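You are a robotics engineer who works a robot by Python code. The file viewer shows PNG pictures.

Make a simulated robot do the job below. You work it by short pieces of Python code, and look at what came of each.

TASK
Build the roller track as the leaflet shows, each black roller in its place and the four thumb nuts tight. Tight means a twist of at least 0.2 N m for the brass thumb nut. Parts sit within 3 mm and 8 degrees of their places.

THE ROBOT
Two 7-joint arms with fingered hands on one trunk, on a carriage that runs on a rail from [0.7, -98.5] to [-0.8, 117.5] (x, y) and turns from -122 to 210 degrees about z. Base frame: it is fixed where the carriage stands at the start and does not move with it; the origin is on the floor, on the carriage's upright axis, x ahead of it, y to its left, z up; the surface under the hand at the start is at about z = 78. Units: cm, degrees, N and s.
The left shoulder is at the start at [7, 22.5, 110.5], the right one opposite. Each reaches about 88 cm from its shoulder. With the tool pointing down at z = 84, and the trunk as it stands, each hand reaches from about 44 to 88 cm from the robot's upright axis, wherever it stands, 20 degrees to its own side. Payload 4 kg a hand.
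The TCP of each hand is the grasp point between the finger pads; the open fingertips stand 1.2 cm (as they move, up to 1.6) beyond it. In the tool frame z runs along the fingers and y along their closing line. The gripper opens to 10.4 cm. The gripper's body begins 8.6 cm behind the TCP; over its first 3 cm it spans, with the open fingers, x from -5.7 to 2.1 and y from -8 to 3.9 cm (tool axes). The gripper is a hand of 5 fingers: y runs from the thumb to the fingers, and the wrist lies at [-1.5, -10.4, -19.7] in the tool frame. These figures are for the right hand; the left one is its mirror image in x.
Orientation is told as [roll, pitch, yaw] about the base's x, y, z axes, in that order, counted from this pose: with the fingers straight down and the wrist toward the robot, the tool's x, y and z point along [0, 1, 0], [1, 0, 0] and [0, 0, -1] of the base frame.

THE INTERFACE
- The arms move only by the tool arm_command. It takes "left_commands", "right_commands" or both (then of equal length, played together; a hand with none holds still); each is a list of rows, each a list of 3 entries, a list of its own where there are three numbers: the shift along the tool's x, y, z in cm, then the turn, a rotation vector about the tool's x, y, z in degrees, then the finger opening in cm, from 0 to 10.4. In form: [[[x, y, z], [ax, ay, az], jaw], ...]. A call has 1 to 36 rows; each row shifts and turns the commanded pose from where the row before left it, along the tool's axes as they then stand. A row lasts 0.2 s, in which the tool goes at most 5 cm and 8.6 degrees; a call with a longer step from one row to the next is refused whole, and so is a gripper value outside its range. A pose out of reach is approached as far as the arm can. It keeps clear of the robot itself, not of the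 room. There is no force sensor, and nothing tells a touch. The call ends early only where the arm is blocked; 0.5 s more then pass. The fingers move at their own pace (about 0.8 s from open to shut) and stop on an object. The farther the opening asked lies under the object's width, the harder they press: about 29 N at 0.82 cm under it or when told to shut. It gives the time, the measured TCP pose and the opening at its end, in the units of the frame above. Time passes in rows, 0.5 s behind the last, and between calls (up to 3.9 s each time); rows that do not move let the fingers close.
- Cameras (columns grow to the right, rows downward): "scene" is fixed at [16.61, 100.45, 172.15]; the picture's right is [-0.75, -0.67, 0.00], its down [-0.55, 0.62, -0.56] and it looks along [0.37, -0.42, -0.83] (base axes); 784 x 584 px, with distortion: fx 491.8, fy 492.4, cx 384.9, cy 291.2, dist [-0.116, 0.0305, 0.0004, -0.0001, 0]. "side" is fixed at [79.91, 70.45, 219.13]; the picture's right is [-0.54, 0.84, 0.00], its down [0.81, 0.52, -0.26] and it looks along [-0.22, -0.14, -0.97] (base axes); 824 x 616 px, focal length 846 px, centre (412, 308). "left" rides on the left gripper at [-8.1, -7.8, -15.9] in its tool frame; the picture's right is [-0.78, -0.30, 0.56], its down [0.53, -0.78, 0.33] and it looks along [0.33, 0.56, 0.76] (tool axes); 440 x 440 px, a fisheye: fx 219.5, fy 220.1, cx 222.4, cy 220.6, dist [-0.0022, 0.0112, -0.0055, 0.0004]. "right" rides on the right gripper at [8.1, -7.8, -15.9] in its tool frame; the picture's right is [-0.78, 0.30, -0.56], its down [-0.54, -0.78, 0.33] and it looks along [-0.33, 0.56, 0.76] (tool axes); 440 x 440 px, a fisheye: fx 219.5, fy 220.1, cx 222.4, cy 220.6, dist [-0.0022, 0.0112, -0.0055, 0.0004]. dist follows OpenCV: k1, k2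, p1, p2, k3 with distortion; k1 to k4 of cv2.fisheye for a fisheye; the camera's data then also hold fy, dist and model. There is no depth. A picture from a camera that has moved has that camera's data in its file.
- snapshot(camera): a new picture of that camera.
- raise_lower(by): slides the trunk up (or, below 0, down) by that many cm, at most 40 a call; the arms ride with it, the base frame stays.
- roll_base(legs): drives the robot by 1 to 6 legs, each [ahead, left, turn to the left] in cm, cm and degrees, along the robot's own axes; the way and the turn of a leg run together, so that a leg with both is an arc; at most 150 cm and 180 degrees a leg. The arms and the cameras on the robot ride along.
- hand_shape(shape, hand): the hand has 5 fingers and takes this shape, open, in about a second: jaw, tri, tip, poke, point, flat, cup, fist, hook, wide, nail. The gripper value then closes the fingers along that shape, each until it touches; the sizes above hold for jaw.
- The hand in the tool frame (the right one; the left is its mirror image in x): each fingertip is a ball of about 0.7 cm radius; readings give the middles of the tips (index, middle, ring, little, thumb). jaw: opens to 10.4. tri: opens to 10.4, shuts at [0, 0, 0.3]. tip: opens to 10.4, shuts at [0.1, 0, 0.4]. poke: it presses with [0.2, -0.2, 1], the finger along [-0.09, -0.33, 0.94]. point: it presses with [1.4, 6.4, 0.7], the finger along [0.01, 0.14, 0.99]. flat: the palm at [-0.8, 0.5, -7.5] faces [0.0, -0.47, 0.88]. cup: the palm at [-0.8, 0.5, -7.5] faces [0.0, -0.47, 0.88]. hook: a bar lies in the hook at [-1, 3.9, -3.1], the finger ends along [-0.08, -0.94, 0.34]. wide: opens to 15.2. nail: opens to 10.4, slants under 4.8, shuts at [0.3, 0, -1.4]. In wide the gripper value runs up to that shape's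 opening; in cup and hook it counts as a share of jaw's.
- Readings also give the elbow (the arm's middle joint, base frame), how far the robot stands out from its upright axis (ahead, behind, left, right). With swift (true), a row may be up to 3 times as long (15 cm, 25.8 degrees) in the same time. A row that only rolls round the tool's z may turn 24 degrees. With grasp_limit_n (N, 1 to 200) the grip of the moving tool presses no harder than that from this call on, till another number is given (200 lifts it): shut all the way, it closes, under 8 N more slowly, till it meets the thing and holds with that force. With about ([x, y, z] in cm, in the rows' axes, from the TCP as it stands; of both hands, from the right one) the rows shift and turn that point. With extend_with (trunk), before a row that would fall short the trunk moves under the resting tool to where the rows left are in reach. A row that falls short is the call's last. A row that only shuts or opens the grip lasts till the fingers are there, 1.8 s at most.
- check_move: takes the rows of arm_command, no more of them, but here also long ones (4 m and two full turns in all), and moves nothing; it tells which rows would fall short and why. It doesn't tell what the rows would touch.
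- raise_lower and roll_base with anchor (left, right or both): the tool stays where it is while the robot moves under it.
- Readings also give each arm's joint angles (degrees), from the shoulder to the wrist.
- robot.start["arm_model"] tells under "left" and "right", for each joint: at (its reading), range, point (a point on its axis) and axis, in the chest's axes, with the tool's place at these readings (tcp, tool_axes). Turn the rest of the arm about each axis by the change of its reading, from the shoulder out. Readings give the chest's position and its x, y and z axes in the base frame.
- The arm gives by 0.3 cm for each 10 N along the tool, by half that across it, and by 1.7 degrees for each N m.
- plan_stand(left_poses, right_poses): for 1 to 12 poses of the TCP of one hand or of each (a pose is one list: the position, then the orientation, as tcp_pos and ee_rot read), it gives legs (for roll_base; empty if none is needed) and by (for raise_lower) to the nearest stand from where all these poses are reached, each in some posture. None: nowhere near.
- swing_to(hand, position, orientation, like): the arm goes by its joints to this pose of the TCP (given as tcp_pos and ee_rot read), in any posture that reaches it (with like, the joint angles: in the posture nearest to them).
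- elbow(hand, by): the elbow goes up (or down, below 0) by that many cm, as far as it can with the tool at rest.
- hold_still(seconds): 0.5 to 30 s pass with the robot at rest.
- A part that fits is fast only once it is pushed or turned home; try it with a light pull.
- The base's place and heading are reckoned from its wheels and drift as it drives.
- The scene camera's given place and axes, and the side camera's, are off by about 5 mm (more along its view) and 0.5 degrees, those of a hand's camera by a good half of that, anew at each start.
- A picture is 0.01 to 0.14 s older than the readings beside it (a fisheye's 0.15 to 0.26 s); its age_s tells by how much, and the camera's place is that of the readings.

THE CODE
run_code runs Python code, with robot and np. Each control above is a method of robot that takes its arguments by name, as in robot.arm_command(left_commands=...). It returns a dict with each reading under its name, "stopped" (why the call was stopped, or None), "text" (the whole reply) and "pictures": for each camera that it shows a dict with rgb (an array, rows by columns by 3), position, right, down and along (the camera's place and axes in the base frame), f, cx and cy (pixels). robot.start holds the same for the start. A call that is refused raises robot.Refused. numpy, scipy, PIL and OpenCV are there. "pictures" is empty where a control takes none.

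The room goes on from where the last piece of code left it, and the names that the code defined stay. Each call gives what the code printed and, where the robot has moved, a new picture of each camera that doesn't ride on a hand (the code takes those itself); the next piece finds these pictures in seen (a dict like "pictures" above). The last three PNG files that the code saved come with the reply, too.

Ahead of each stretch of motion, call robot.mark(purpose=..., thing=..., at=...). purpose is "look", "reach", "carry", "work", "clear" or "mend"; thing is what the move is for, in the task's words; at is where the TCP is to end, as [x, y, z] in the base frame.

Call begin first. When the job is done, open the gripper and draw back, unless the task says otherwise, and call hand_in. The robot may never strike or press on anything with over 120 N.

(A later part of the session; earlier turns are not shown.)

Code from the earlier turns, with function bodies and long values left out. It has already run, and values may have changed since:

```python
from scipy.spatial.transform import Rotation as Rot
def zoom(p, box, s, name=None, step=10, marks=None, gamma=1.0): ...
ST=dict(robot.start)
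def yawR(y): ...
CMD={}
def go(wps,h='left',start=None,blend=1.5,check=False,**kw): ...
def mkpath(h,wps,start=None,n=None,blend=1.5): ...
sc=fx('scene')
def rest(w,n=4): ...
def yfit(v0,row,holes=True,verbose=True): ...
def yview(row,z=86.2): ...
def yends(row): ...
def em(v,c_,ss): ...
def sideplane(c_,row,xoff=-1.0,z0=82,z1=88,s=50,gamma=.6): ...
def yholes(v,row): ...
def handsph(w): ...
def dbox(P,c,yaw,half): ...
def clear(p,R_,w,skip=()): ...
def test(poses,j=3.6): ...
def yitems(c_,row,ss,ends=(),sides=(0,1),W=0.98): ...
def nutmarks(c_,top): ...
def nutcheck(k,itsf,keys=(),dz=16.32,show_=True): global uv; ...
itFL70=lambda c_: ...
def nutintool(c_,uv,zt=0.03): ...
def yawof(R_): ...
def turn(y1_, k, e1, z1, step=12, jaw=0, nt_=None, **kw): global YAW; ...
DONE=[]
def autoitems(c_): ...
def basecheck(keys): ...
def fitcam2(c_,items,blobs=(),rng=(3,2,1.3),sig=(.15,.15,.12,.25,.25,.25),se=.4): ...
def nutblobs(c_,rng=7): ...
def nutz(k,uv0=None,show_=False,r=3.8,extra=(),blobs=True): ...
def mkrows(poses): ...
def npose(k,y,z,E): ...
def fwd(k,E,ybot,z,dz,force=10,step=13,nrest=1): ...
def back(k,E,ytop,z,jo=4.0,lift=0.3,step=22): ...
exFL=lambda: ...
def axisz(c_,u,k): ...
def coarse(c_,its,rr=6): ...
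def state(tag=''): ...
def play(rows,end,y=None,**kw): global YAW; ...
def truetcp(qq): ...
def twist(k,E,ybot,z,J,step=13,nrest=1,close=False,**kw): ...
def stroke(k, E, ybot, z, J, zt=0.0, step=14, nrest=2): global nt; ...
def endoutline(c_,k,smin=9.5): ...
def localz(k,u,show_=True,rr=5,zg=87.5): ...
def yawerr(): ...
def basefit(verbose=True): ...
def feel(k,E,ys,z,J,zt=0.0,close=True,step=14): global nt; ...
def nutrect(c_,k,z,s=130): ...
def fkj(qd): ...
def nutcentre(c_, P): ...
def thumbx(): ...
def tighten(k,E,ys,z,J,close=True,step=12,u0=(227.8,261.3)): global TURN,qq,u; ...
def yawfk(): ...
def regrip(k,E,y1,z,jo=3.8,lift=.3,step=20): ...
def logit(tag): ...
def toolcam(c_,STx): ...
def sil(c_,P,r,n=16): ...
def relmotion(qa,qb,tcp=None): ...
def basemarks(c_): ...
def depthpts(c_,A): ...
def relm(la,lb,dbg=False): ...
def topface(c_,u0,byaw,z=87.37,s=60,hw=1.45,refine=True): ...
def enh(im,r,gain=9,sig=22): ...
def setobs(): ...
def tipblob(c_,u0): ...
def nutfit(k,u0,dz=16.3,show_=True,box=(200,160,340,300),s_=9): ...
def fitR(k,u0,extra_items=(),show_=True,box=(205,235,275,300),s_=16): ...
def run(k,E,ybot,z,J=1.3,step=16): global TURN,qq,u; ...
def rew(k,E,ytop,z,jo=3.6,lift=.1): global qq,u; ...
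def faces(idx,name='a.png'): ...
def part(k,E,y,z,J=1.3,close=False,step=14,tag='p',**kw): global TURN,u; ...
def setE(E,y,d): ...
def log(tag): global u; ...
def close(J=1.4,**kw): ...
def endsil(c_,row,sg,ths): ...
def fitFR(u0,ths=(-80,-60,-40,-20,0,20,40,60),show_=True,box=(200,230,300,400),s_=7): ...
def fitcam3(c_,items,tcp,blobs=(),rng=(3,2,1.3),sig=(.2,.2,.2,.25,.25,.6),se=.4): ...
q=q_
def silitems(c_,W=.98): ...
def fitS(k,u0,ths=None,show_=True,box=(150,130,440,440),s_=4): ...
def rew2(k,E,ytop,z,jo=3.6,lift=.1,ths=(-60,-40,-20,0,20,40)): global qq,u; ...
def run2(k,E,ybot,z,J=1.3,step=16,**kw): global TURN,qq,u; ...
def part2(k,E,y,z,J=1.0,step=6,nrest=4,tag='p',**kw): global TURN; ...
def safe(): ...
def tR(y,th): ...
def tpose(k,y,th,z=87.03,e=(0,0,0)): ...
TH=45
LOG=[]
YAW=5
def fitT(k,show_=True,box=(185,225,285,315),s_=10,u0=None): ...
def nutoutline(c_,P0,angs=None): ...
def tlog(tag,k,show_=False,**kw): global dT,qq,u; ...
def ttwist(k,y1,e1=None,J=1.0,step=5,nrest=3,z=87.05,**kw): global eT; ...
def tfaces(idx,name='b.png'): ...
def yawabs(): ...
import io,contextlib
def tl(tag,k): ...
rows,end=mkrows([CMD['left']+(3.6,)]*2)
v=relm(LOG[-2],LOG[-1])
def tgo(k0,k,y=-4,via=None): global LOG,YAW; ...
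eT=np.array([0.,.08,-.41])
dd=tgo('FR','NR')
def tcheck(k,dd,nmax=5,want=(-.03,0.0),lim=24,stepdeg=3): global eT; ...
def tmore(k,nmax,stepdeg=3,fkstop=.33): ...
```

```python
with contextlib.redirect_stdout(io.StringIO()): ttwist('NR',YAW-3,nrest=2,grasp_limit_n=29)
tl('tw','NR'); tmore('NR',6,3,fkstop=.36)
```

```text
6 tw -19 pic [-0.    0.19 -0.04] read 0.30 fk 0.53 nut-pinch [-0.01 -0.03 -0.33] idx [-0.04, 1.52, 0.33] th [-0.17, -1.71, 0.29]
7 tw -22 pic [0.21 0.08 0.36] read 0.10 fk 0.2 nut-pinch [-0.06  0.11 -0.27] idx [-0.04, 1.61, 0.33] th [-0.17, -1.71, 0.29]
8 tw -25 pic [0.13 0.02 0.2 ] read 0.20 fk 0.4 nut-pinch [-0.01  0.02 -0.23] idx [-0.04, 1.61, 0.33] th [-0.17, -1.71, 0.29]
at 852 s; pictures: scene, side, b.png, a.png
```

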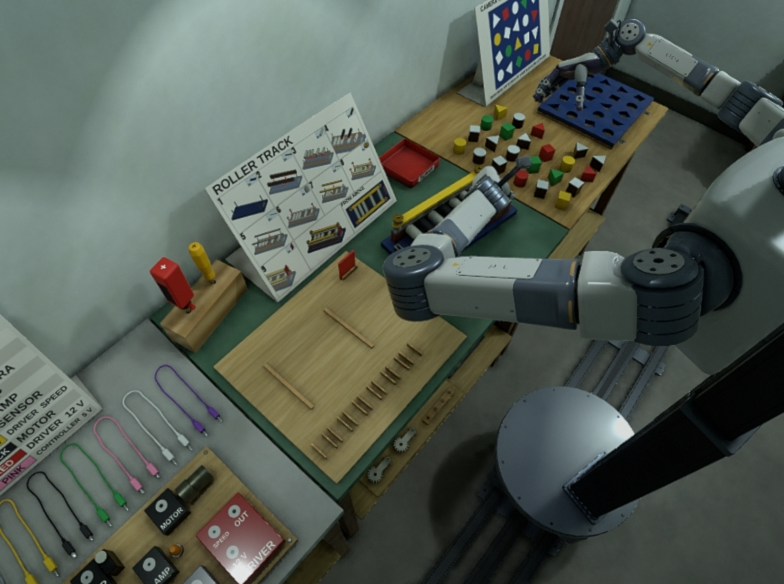

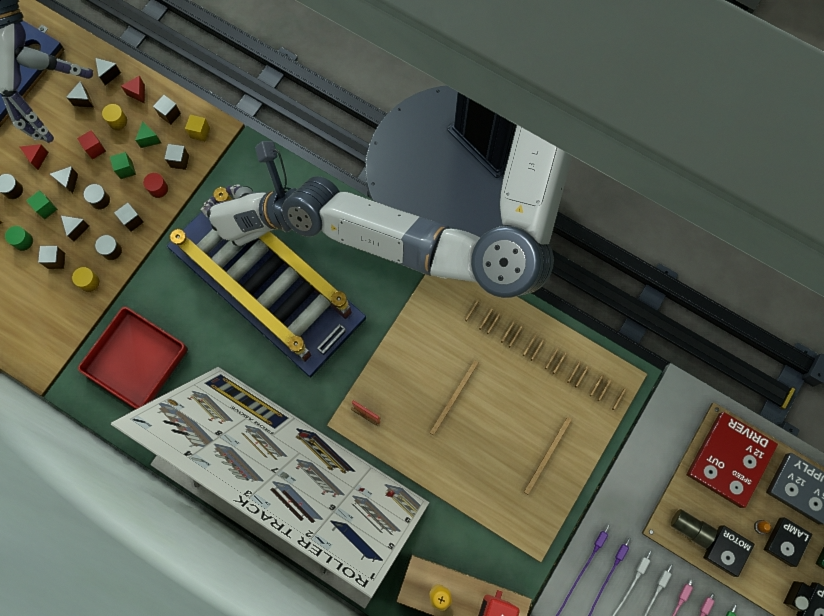

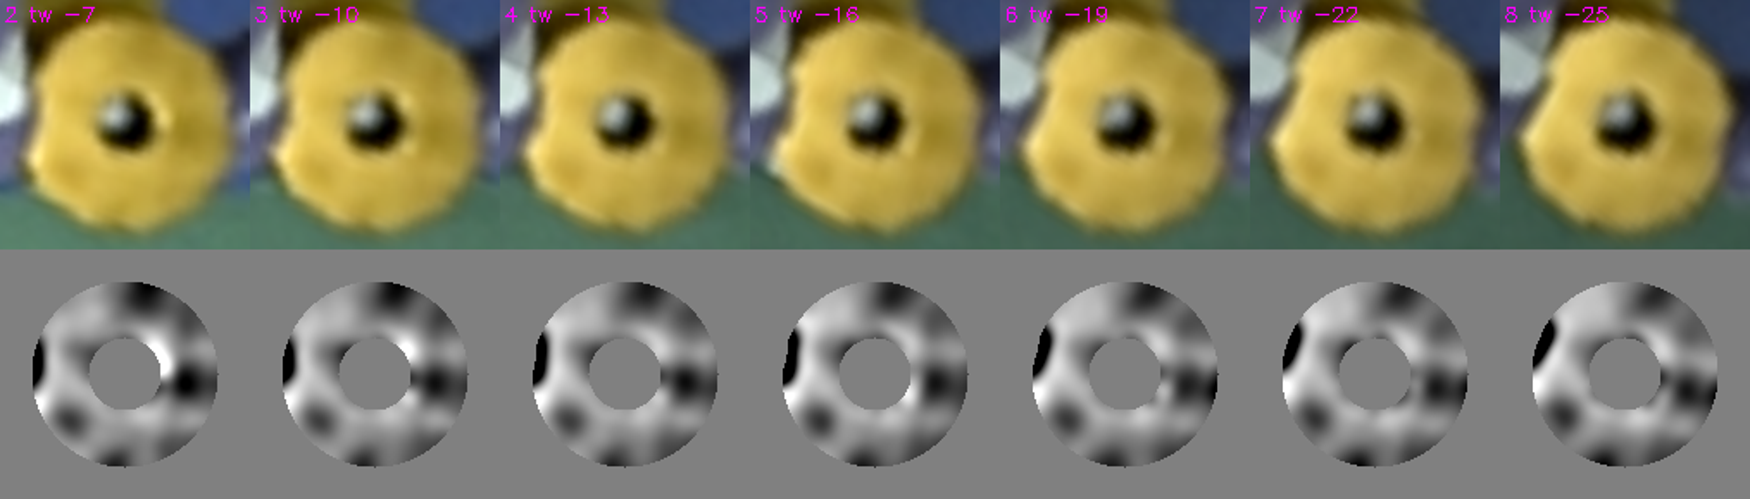

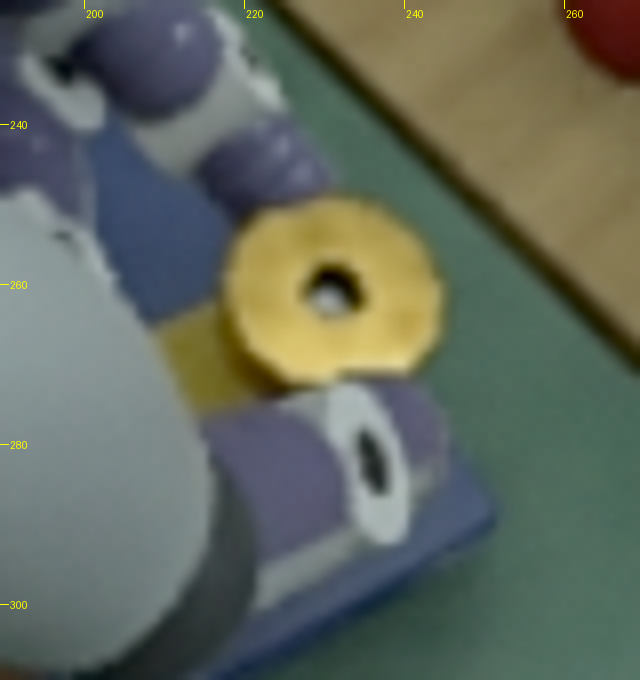

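```python
rows,end=mkrows([CMD['left']+(3.6,)]*2); play(rows,end); tl('open','NR'); v=relm(LOG[-2],LOG[-1]); print((yawR(YAW).T@v[:3]).round(2)); tfaces([0,5,8,9]); print(eT)
TLNR=LOG
```

```text
t 854.2 yaw -25 err tool [-0.27 -0.17 -0.45] rot [ 0.18 -0.09 -0.5 ] w 3.69 tips [[0.09, 2.47], [0.96, -0.39], [-0.06, -2.75]]
9 open -25 pic [ 0.19 -0.1  -0.53] read -0.50 fk -0.16 nut-pinch [ 0.02  0.1  -0.19] idx [0.09, 2.47, 0.41] th [-0.06, -2.75, 0.36]
tw->open d [-0.1   0.02  0.16] tilt [-0.1  -0.08] YAW -0.599 +- 0.008 n 18 34 res 0.14
[-0.02 -0.1  -0.16]
[-0.05 -0.1  -0.41]
at 854 s; pictures: scene, side, b.png
```

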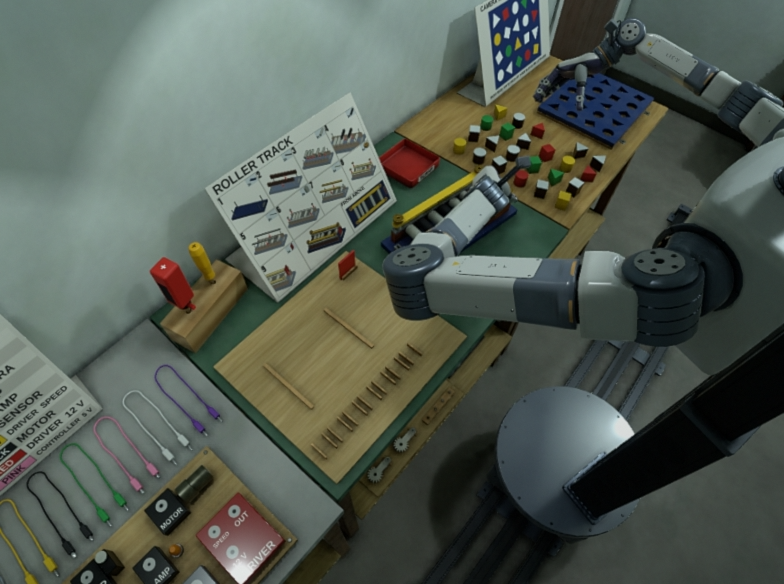

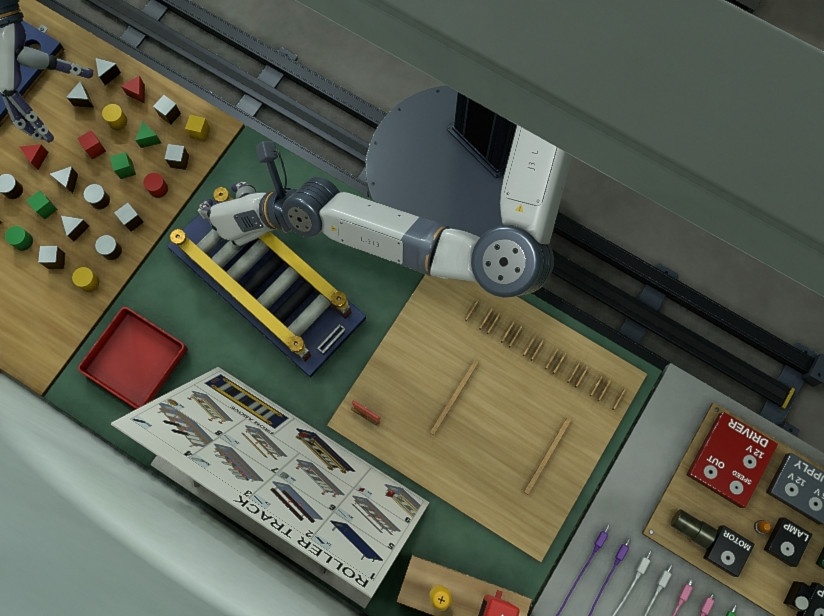

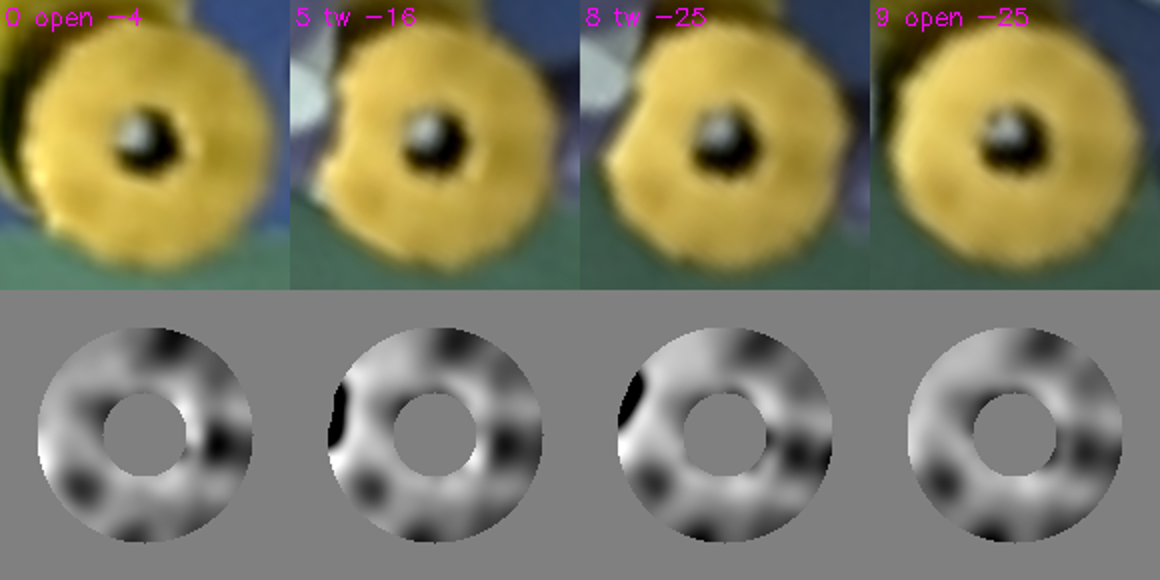

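```python
eT=np.array([-0.03,-.03,-.47])
dd=tgo('NR','NL',y=0); fitT('NL',box=(150,150,400,330),s_=5)
```

```text
[('NR', 0.45), ('NR', 0.73), ('NR', 1.39), ('NR', 2.41), ('N', 2.51), ('N', 2.5), ('N', 2.49), ('N', 2.48), ('N', 2.46), ('NL', 2.14), ('NL', 1.73), ('NL', 1.16), ('NL', 0.68), ('NL', 0.52), ('NL', 0.52), ('NL', 0.52), ('NL', 0.52), ('NL', 0.52), ('NL', 0.52)]
rows 19 err [0.08 0.15 0.68] [ 0.   0.1 -0.3]
t 858.1 stopped None pos [55.3, 41.4, 87.45] rot [-45.0, 0.1, -0.3] w 3.69 q [43.5, 71.2, -77.3, 113.5, 14.3, -19.5, 115.9] elbow [29.19, 81.13, 113.34] chest [-0.21, 32.99, 122.36]
  tips [[0.09, 2.47, 0.41], [0.96, -0.39, -4.7], [2.54, -0.75, -5.56], [3.73, -0.8, -6.21], [-0.06, -2.75, 0.36]]
0 open 0 pic [-0.04  0.03 -0.42] read -0.30 fk -0.14 nut-pinch [-0.01 -0.17 -0.17] idx [0.09, 2.47, 0.41] th [-0.06, -2.75, 0.36]
cam [ 0.13 -0.   -0.05 -0.04 -0.07 -0.12] [(6, 0.63), (4, 0.27), (10, 0.13), (10, 0.17), (13, 0.22)] []
uv [232.3 262.9] nut [ 0.05 -0.02] pinch z 87.21 (reading 87.26) nut-pinch xh,y [-0.07 -0.1 ] base [-0.1  -0.07]
at 858 s; pictures: scene, side, a.png
```

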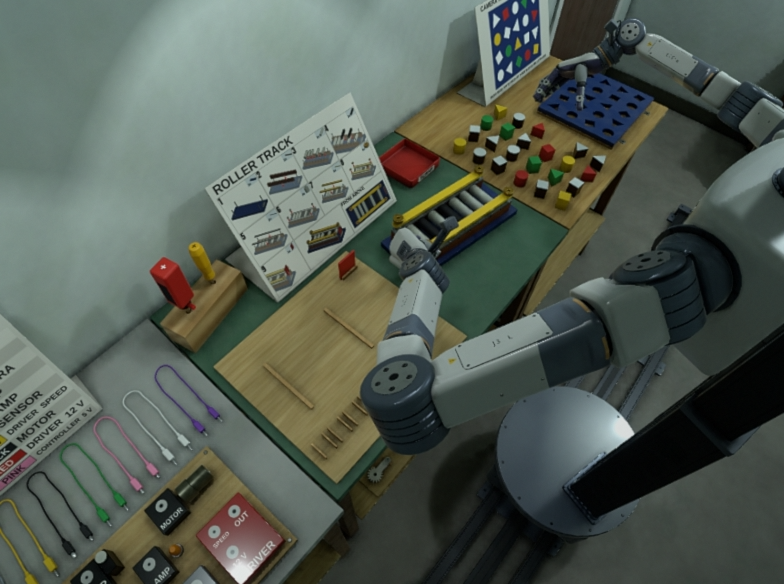

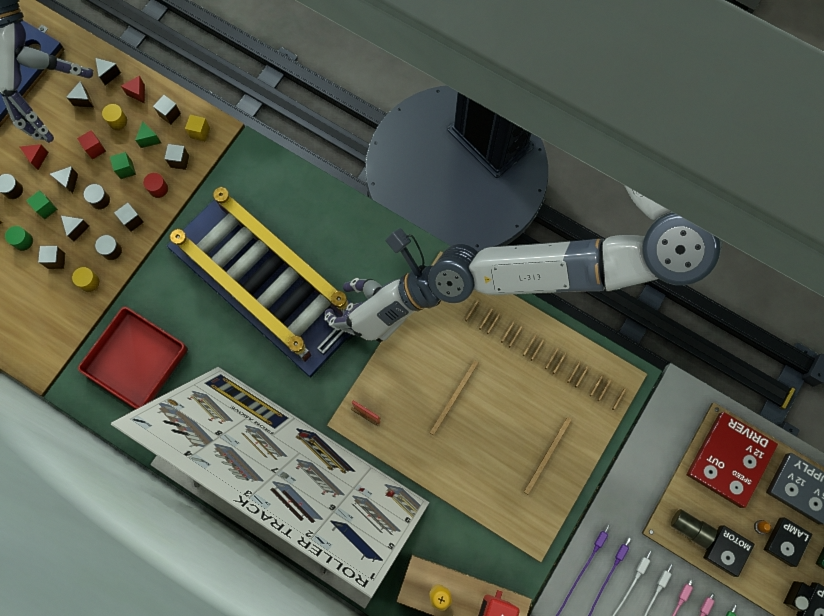

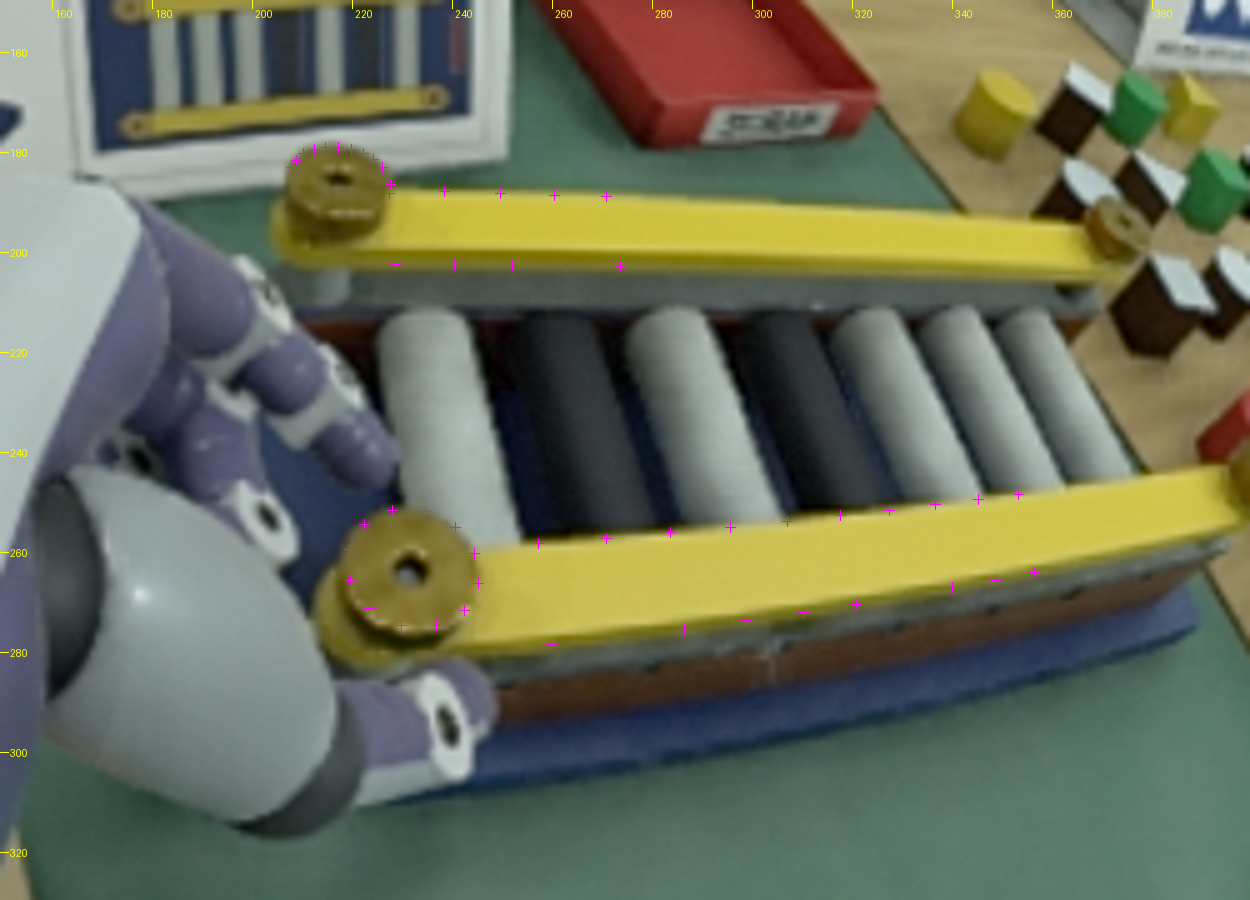

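```python
eT=eT+[0,0,-.16]
tcheck('NL',dd,nmax=8,lim=29,stepdeg=4)
```

```text
1 closed 0 pic [ 0.    0.01 -0.59] read -0.50 fk -0.23 nut-pinch [-0.07  0.05 -0.4 ] idx [-0.08, 1.56, 0.33] th [0.11, -1.65, 0.3]
2 tw -4 pic [ 0.02 -0.01 -0.42] read -0.30 fk -0.04 nut-pinch [-0.08  0.01 -0.46] idx [-0.03, 1.57, 0.33] th [-0.06, -1.6, 0.24]
3 tw -8 pic [ 0.12 -0.15 -0.65] read -0.50 fk -0.36 nut-pinch [-0.09  0.02 -0.42] idx [-0.03, 1.57, 0.33] th [-0.14, -1.61, 0.3]
4 tw -12 pic [ 0.11 -0.27 -0.19] read 0.00 fk 0.09 nut-pinch [-0.15 -0.06 -0.41] idx [-0.09, 1.51, 0.24] th [-0.21, -1.6, 0.33]
5 tw -16 pic [ 0.   -0.22 -0.28] read 0.00 fk 0.25 nut-pinch [-0.12 -0.02 -0.41] idx [0.05, 1.5, 0.35] th [-0.21, -1.6, 0.33]
6 tw -20 pic [ 0.31 -0.08 -0.3 ] read -0.00 fk 0.16 nut-pinch [-0.11 -0.06 -0.39] idx [0.05, 1.5, 0.35] th [-0.18, -1.79, 0.35]
7 tw -24 pic [ 0.21 -0.3   0.04] read 0.20 fk 0.43 nut-pinch [-0.13  0.11 -0.38] idx [0.05, 1.5, 0.35] th [-0.18, -1.79, 0.35]
at 866 s; pictures: scene, side, b.png, a.png
```

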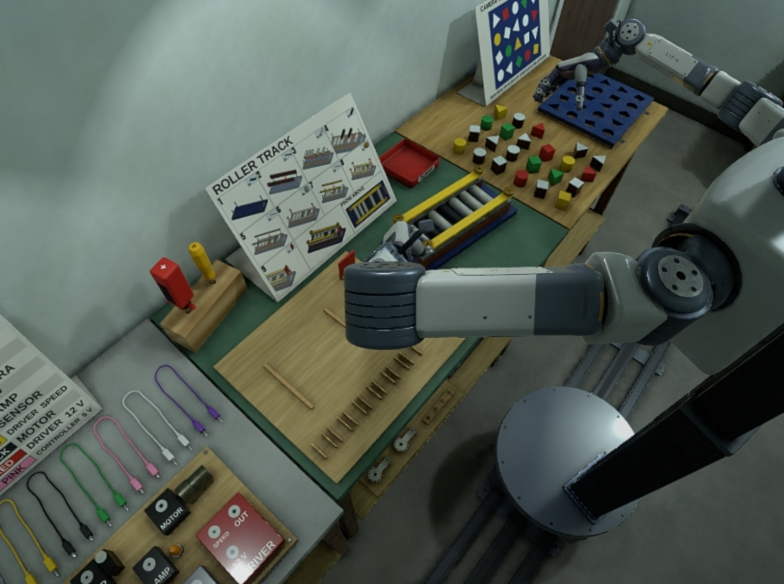

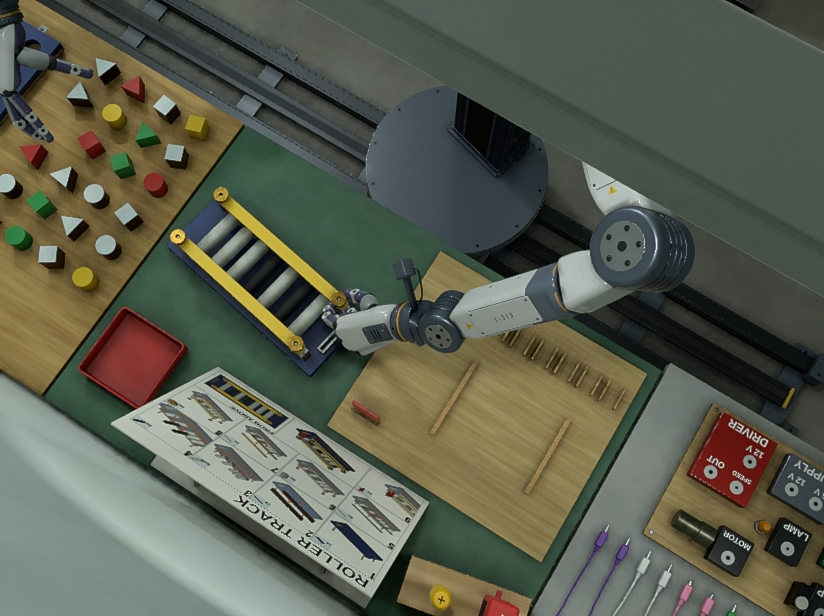

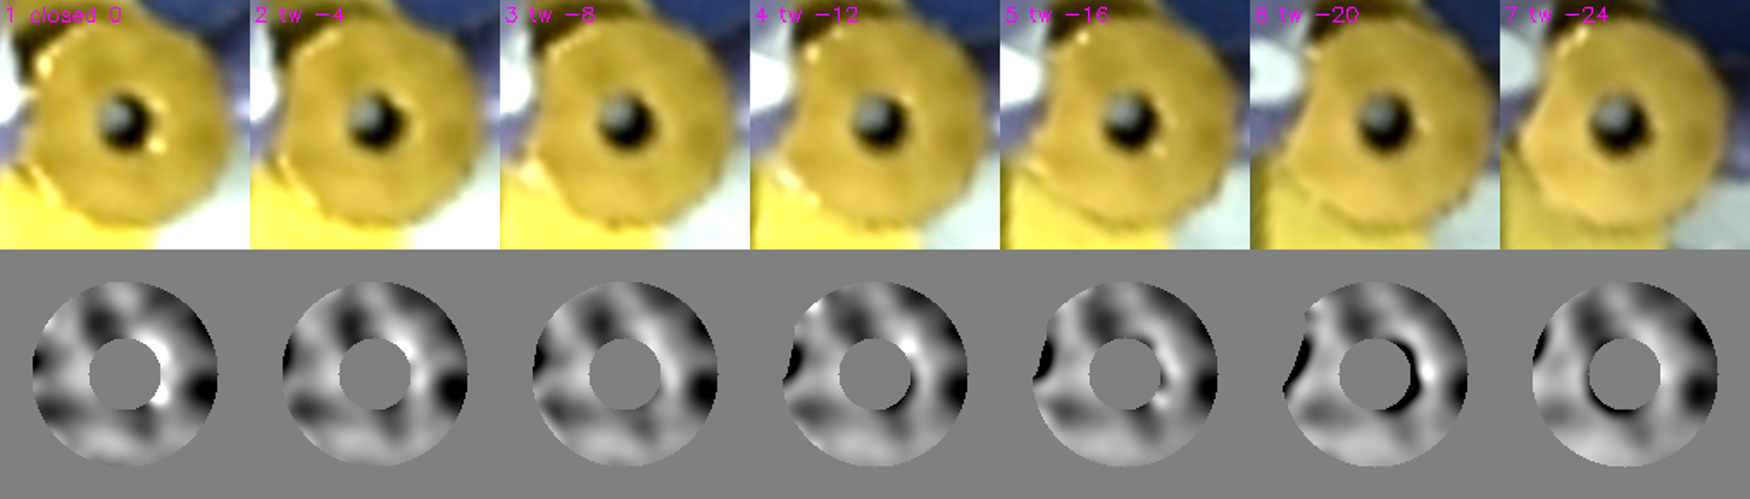

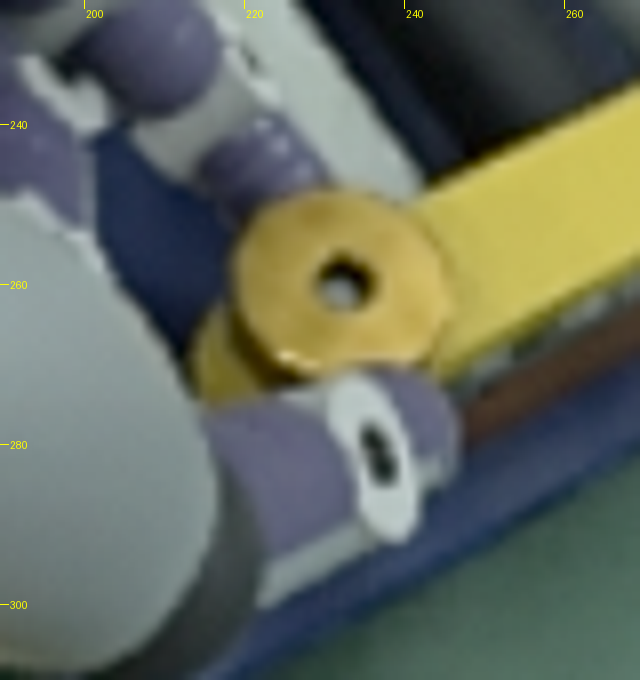

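```python
rows,end=mkrows([CMD['left']+(3.6,)]*2); play(rows,end); tl('open','NL'); v=relm(LOG[-2],LOG[-1]); print((yawR(YAW).T@v[:3]).round(2)); tfaces([0,7,8],'c.png'); print(eT)
TLNL=LOG
if v[5]<-.45:
    eT=eT+[.03,0,.03]
    dd=tgo('NL','FL',y=0); fitT('FL',box=(150,200,400,420),s_=5)
```

```text
t 867.9 yaw -24 err tool [-0.28 -0.11 -0.53] rot [ 0.01 -0.22 -0.4 ] w 3.83 tips [[0.05, 2.47], [0.87, -0.39], [-0.06, -2.66]]
8 open -24 pic [-0.05 -0.3  -0.49] read -0.40 fk -0.06 nut-pinch [ 0.06  0.19 -0.23] idx [0.05, 2.47, 0.36] th [-0.06, -2.66, 0.32]
tw->open d [-0.12 -0.06  0.09] tilt [-0.07  0.14] YAW -0.525 +- 0.007 n 10 20 res 0.10
[-0.1  -0.09 -0.09]
[-0.2  -0.01 -0.63]
[('NL', 0.18), ('NL', 0.5), ('NL', 1.37), ('NL', 1.36), ('FL', 0.7), ('FL', 0.7), ('FL', 0.51), ('FL', 0.38), ('FL', 0.38), ('FL', 0.38), ('FL', 0.38), ('FL', 0.38), ('FL', 0.38)]
rows 13 err [-0.07  0.26  0.56] [ 0.1  0.1 -0.4]
t 870.6 stopped None pos [64.88, 39.89, 87.2] rot [-44.9, 0.1, -0.4] w 3.83 q [64.7, 60.5, -95.4, 94.0, 33.6, -11.6, 104.4] elbow [35.65, 76.01, 114.49] chest [-0.25, 33.12, 122.71]
  tips [[0.05, 2.47, 0.36], [0.87, -0.39, -4.72], [2.49, -0.8, -5.55], [3.76, -0.8, -6.18], [-0.06, -2.66, 0.32]]
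0 open 0 pic [ 0.09  0.03 -0.51] read -0.40 fk -0.18 nut-pinch [-0.02  0.07 -0.39] idx [0.05, 2.47, 0.36] th [-0.06, -2.66, 0.32]
cam [ 0.2   0.09 -0.02 -0.01 -0.07 -0.11] [(10, 0.36), (10, 0.06), (11, 0.15), (11, 0.21), (10, 0.38)] []
uv [231.9 259.6] nut [0.09 0.12] pinch z 86.99 (reading 87.01) nut-pinch xh,y [-0.05  0.12] base [ 0.12 -0.05]
at 871 s; pictures: scene, side, c.png, a.png
```

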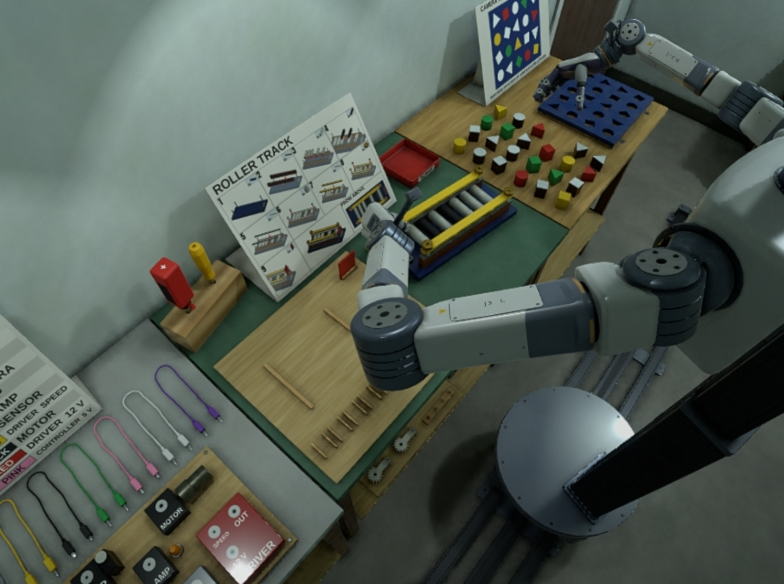

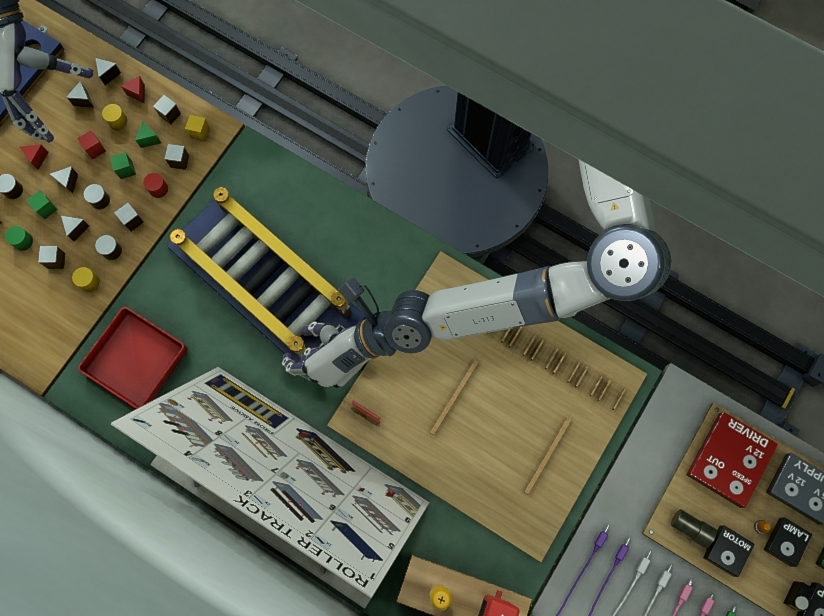

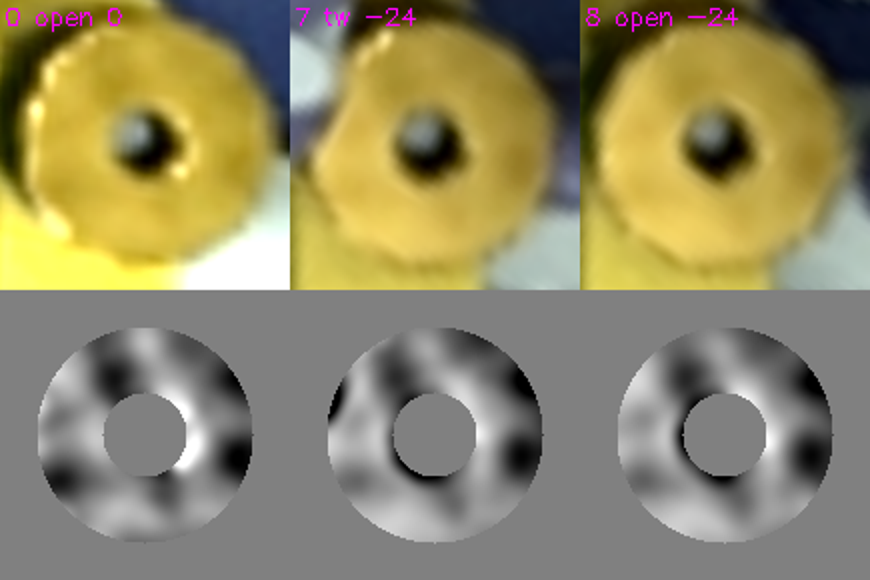

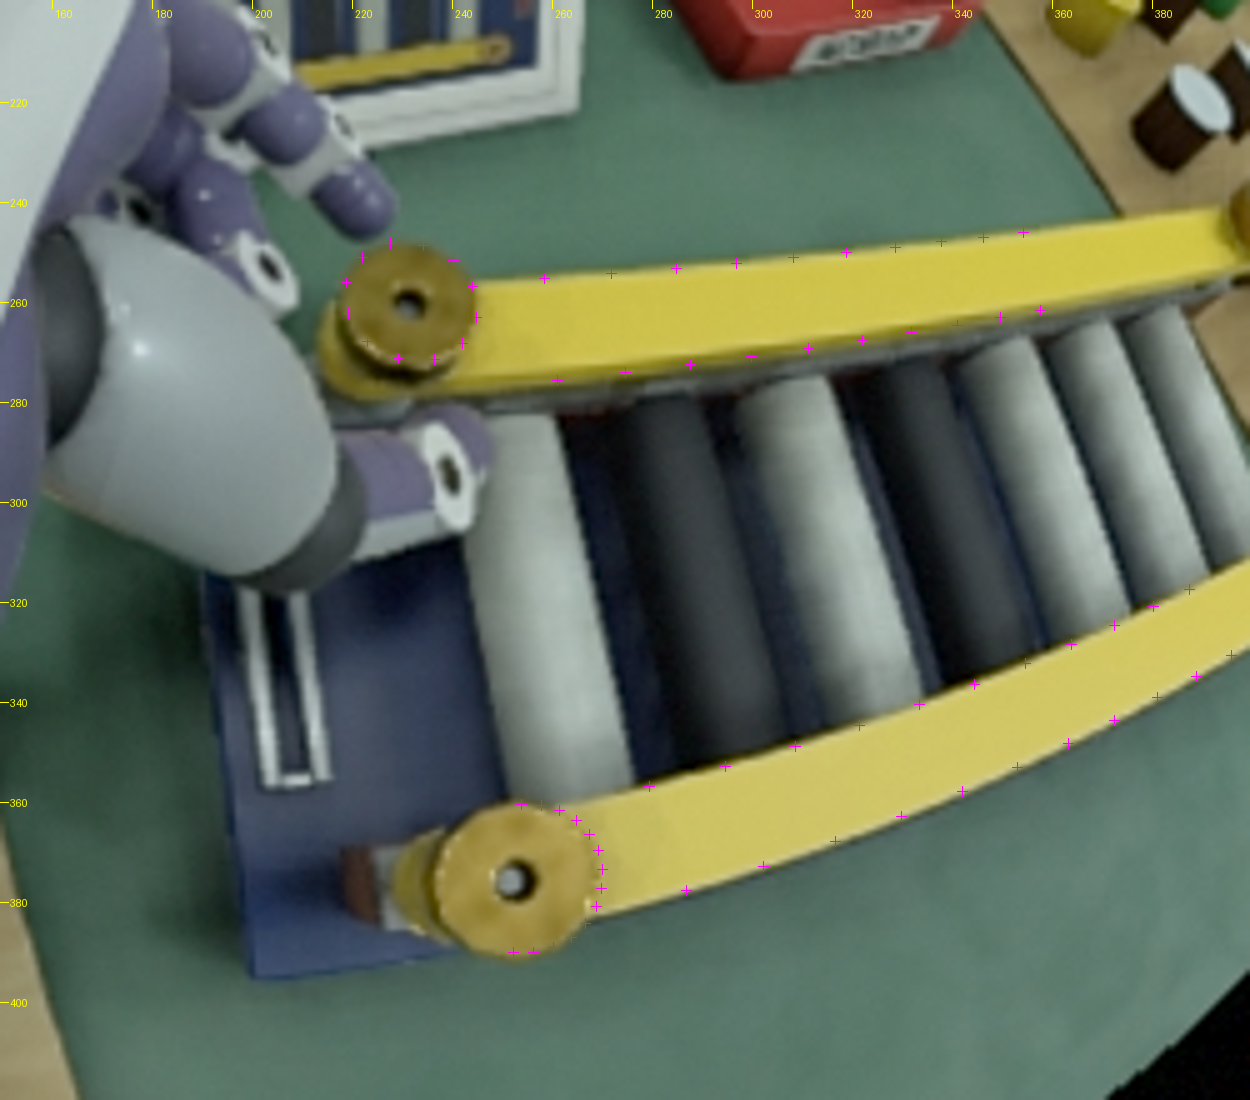

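```python
eT=eT+[0,0,.04]
tcheck('FL',dd,nmax=7,lim=29,stepdeg=4)
```

```text
1 closed 0 pic [ 0.12  0.06 -0.55] read -0.40 fk -0.26 nut-pinch [ 0.03 -0.05 -0.4 ] idx [-0.22, 1.62, 0.32] th [0.0, -1.8, 0.18]
2 tw -4 pic [ 0.    0.07 -0.21] read -0.20 fk -0.09 nut-pinch [ 0.03 -0.08 -0.42] idx [0.06, 1.59, 0.33] th [0.0, -1.74, 0.31]
3 tw -8 pic [-0.03 -0.07 -0.48] read -0.40 fk -0.23 nut-pinch [-0.01 -0.14 -0.48] idx [-0.05, 1.61, 0.33] th [-0.1, -1.78, 0.35]
4 tw -12 pic [-0.04 -0.06 -0.65] read -0.50 fk -0.2 nut-pinch [-0.01 -0.1  -0.47] idx [-0.14, 1.47, 0.29] th [-0.07, -1.66, 0.32]
5 tw -16 pic [-0.04 -0.09 -0.38] read -0.30 fk -0.12 nut-pinch [ 0.03 -0.15 -0.42] idx [-0.24, 1.48, 0.26] th [-0.07, -1.66, 0.32]
6 tw -20 pic [-0.18 -0.11 -0.41] read -0.30 fk -0.01 nut-pinch [ 0.   -0.14 -0.48] idx [-0.09, 1.36, 0.31] th [-0.02, -1.83, 0.31]
7 tw -24 pic [-0.23  0.08  0.03] read 0.20 fk 0.46 nut-pinch [-0.01 -0.2  -0.54] idx [-0.09, 1.36, 0.31] th [-0.12, -1.78, 0.4]
at 878 s; pictures: scene, side, b.png, a.png
```

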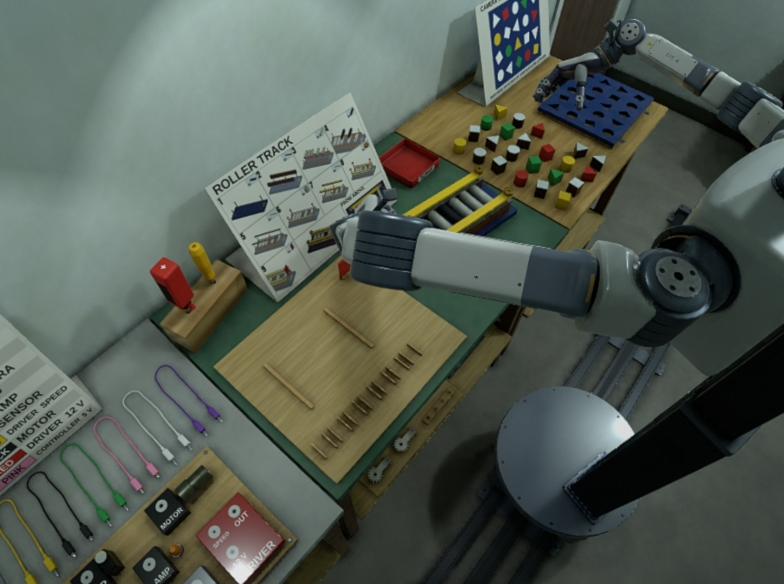

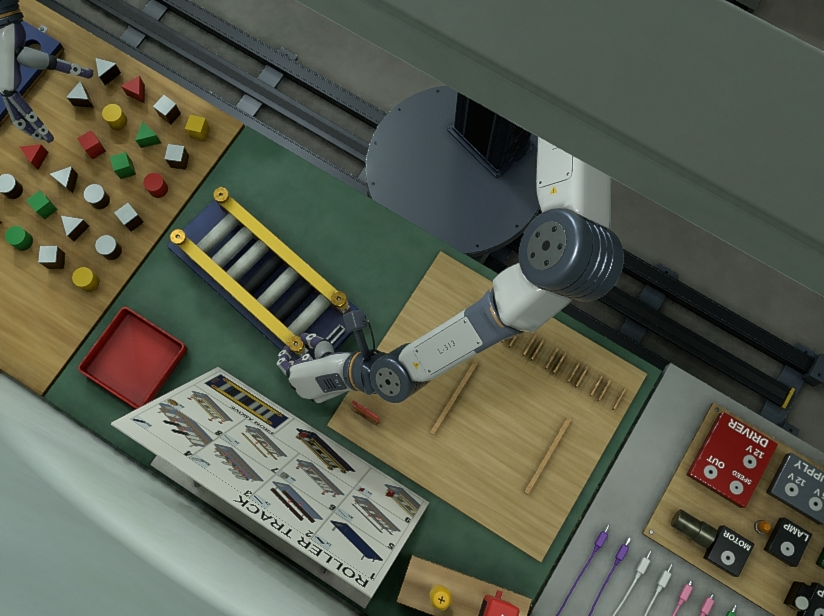

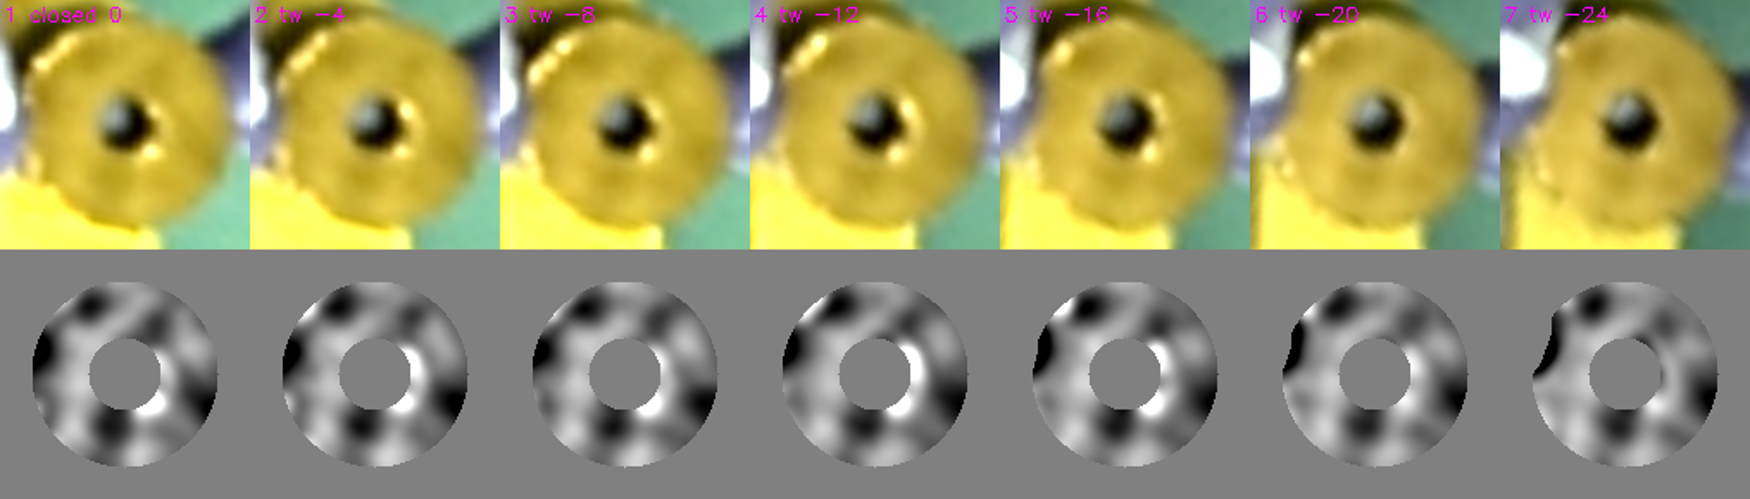

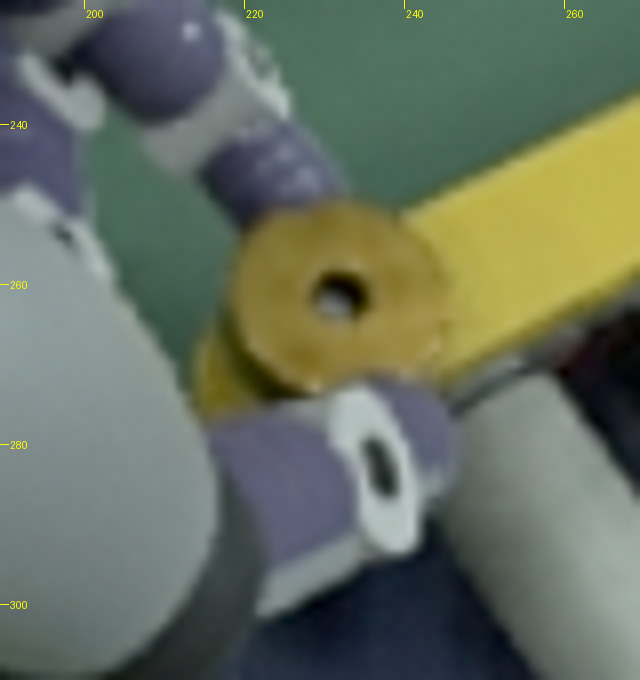

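```python
rows,end=mkrows([CMD['left']+(3.6,)]*2); play(rows,end); tl('open','FL'); v=relm(LOG[-2],LOG[-1]); print((yawR(YAW).T@v[:3]).round(2)); tfaces([0,7,8],'c.png')
TLFL=LOG
zoom(sc,(255,255,315,305),16,'a.png',step=10)
zoom(TLNL[0][2],(0,60,260,260),5,'b.png',step=20)
```

```text
t 880.0 yaw -24 err tool [-0.45  0.13 -0.36] rot [-0.18  0.08 -0.1 ] w 3.56 tips [[0.07, 2.58], [0.93, -0.25], [-0.03, -2.61]]
8 open -24 pic [-0.22  0.08 -0.29] read -0.10 fk -0.01 nut-pinch [-0.   -0.2  -0.42] idx [0.07, 2.58, 0.39] th [-0.03, -2.61, 0.26]
tw->open d [-0.    0.    0.09] tilt [-0.08 -0.05] YAW -0.326 +- 0.015 n 5 13 res 0.10
[ 0.   -0.   -0.09]
at 880 s; pictures: scene, side, c.png, a.png, b.png
```

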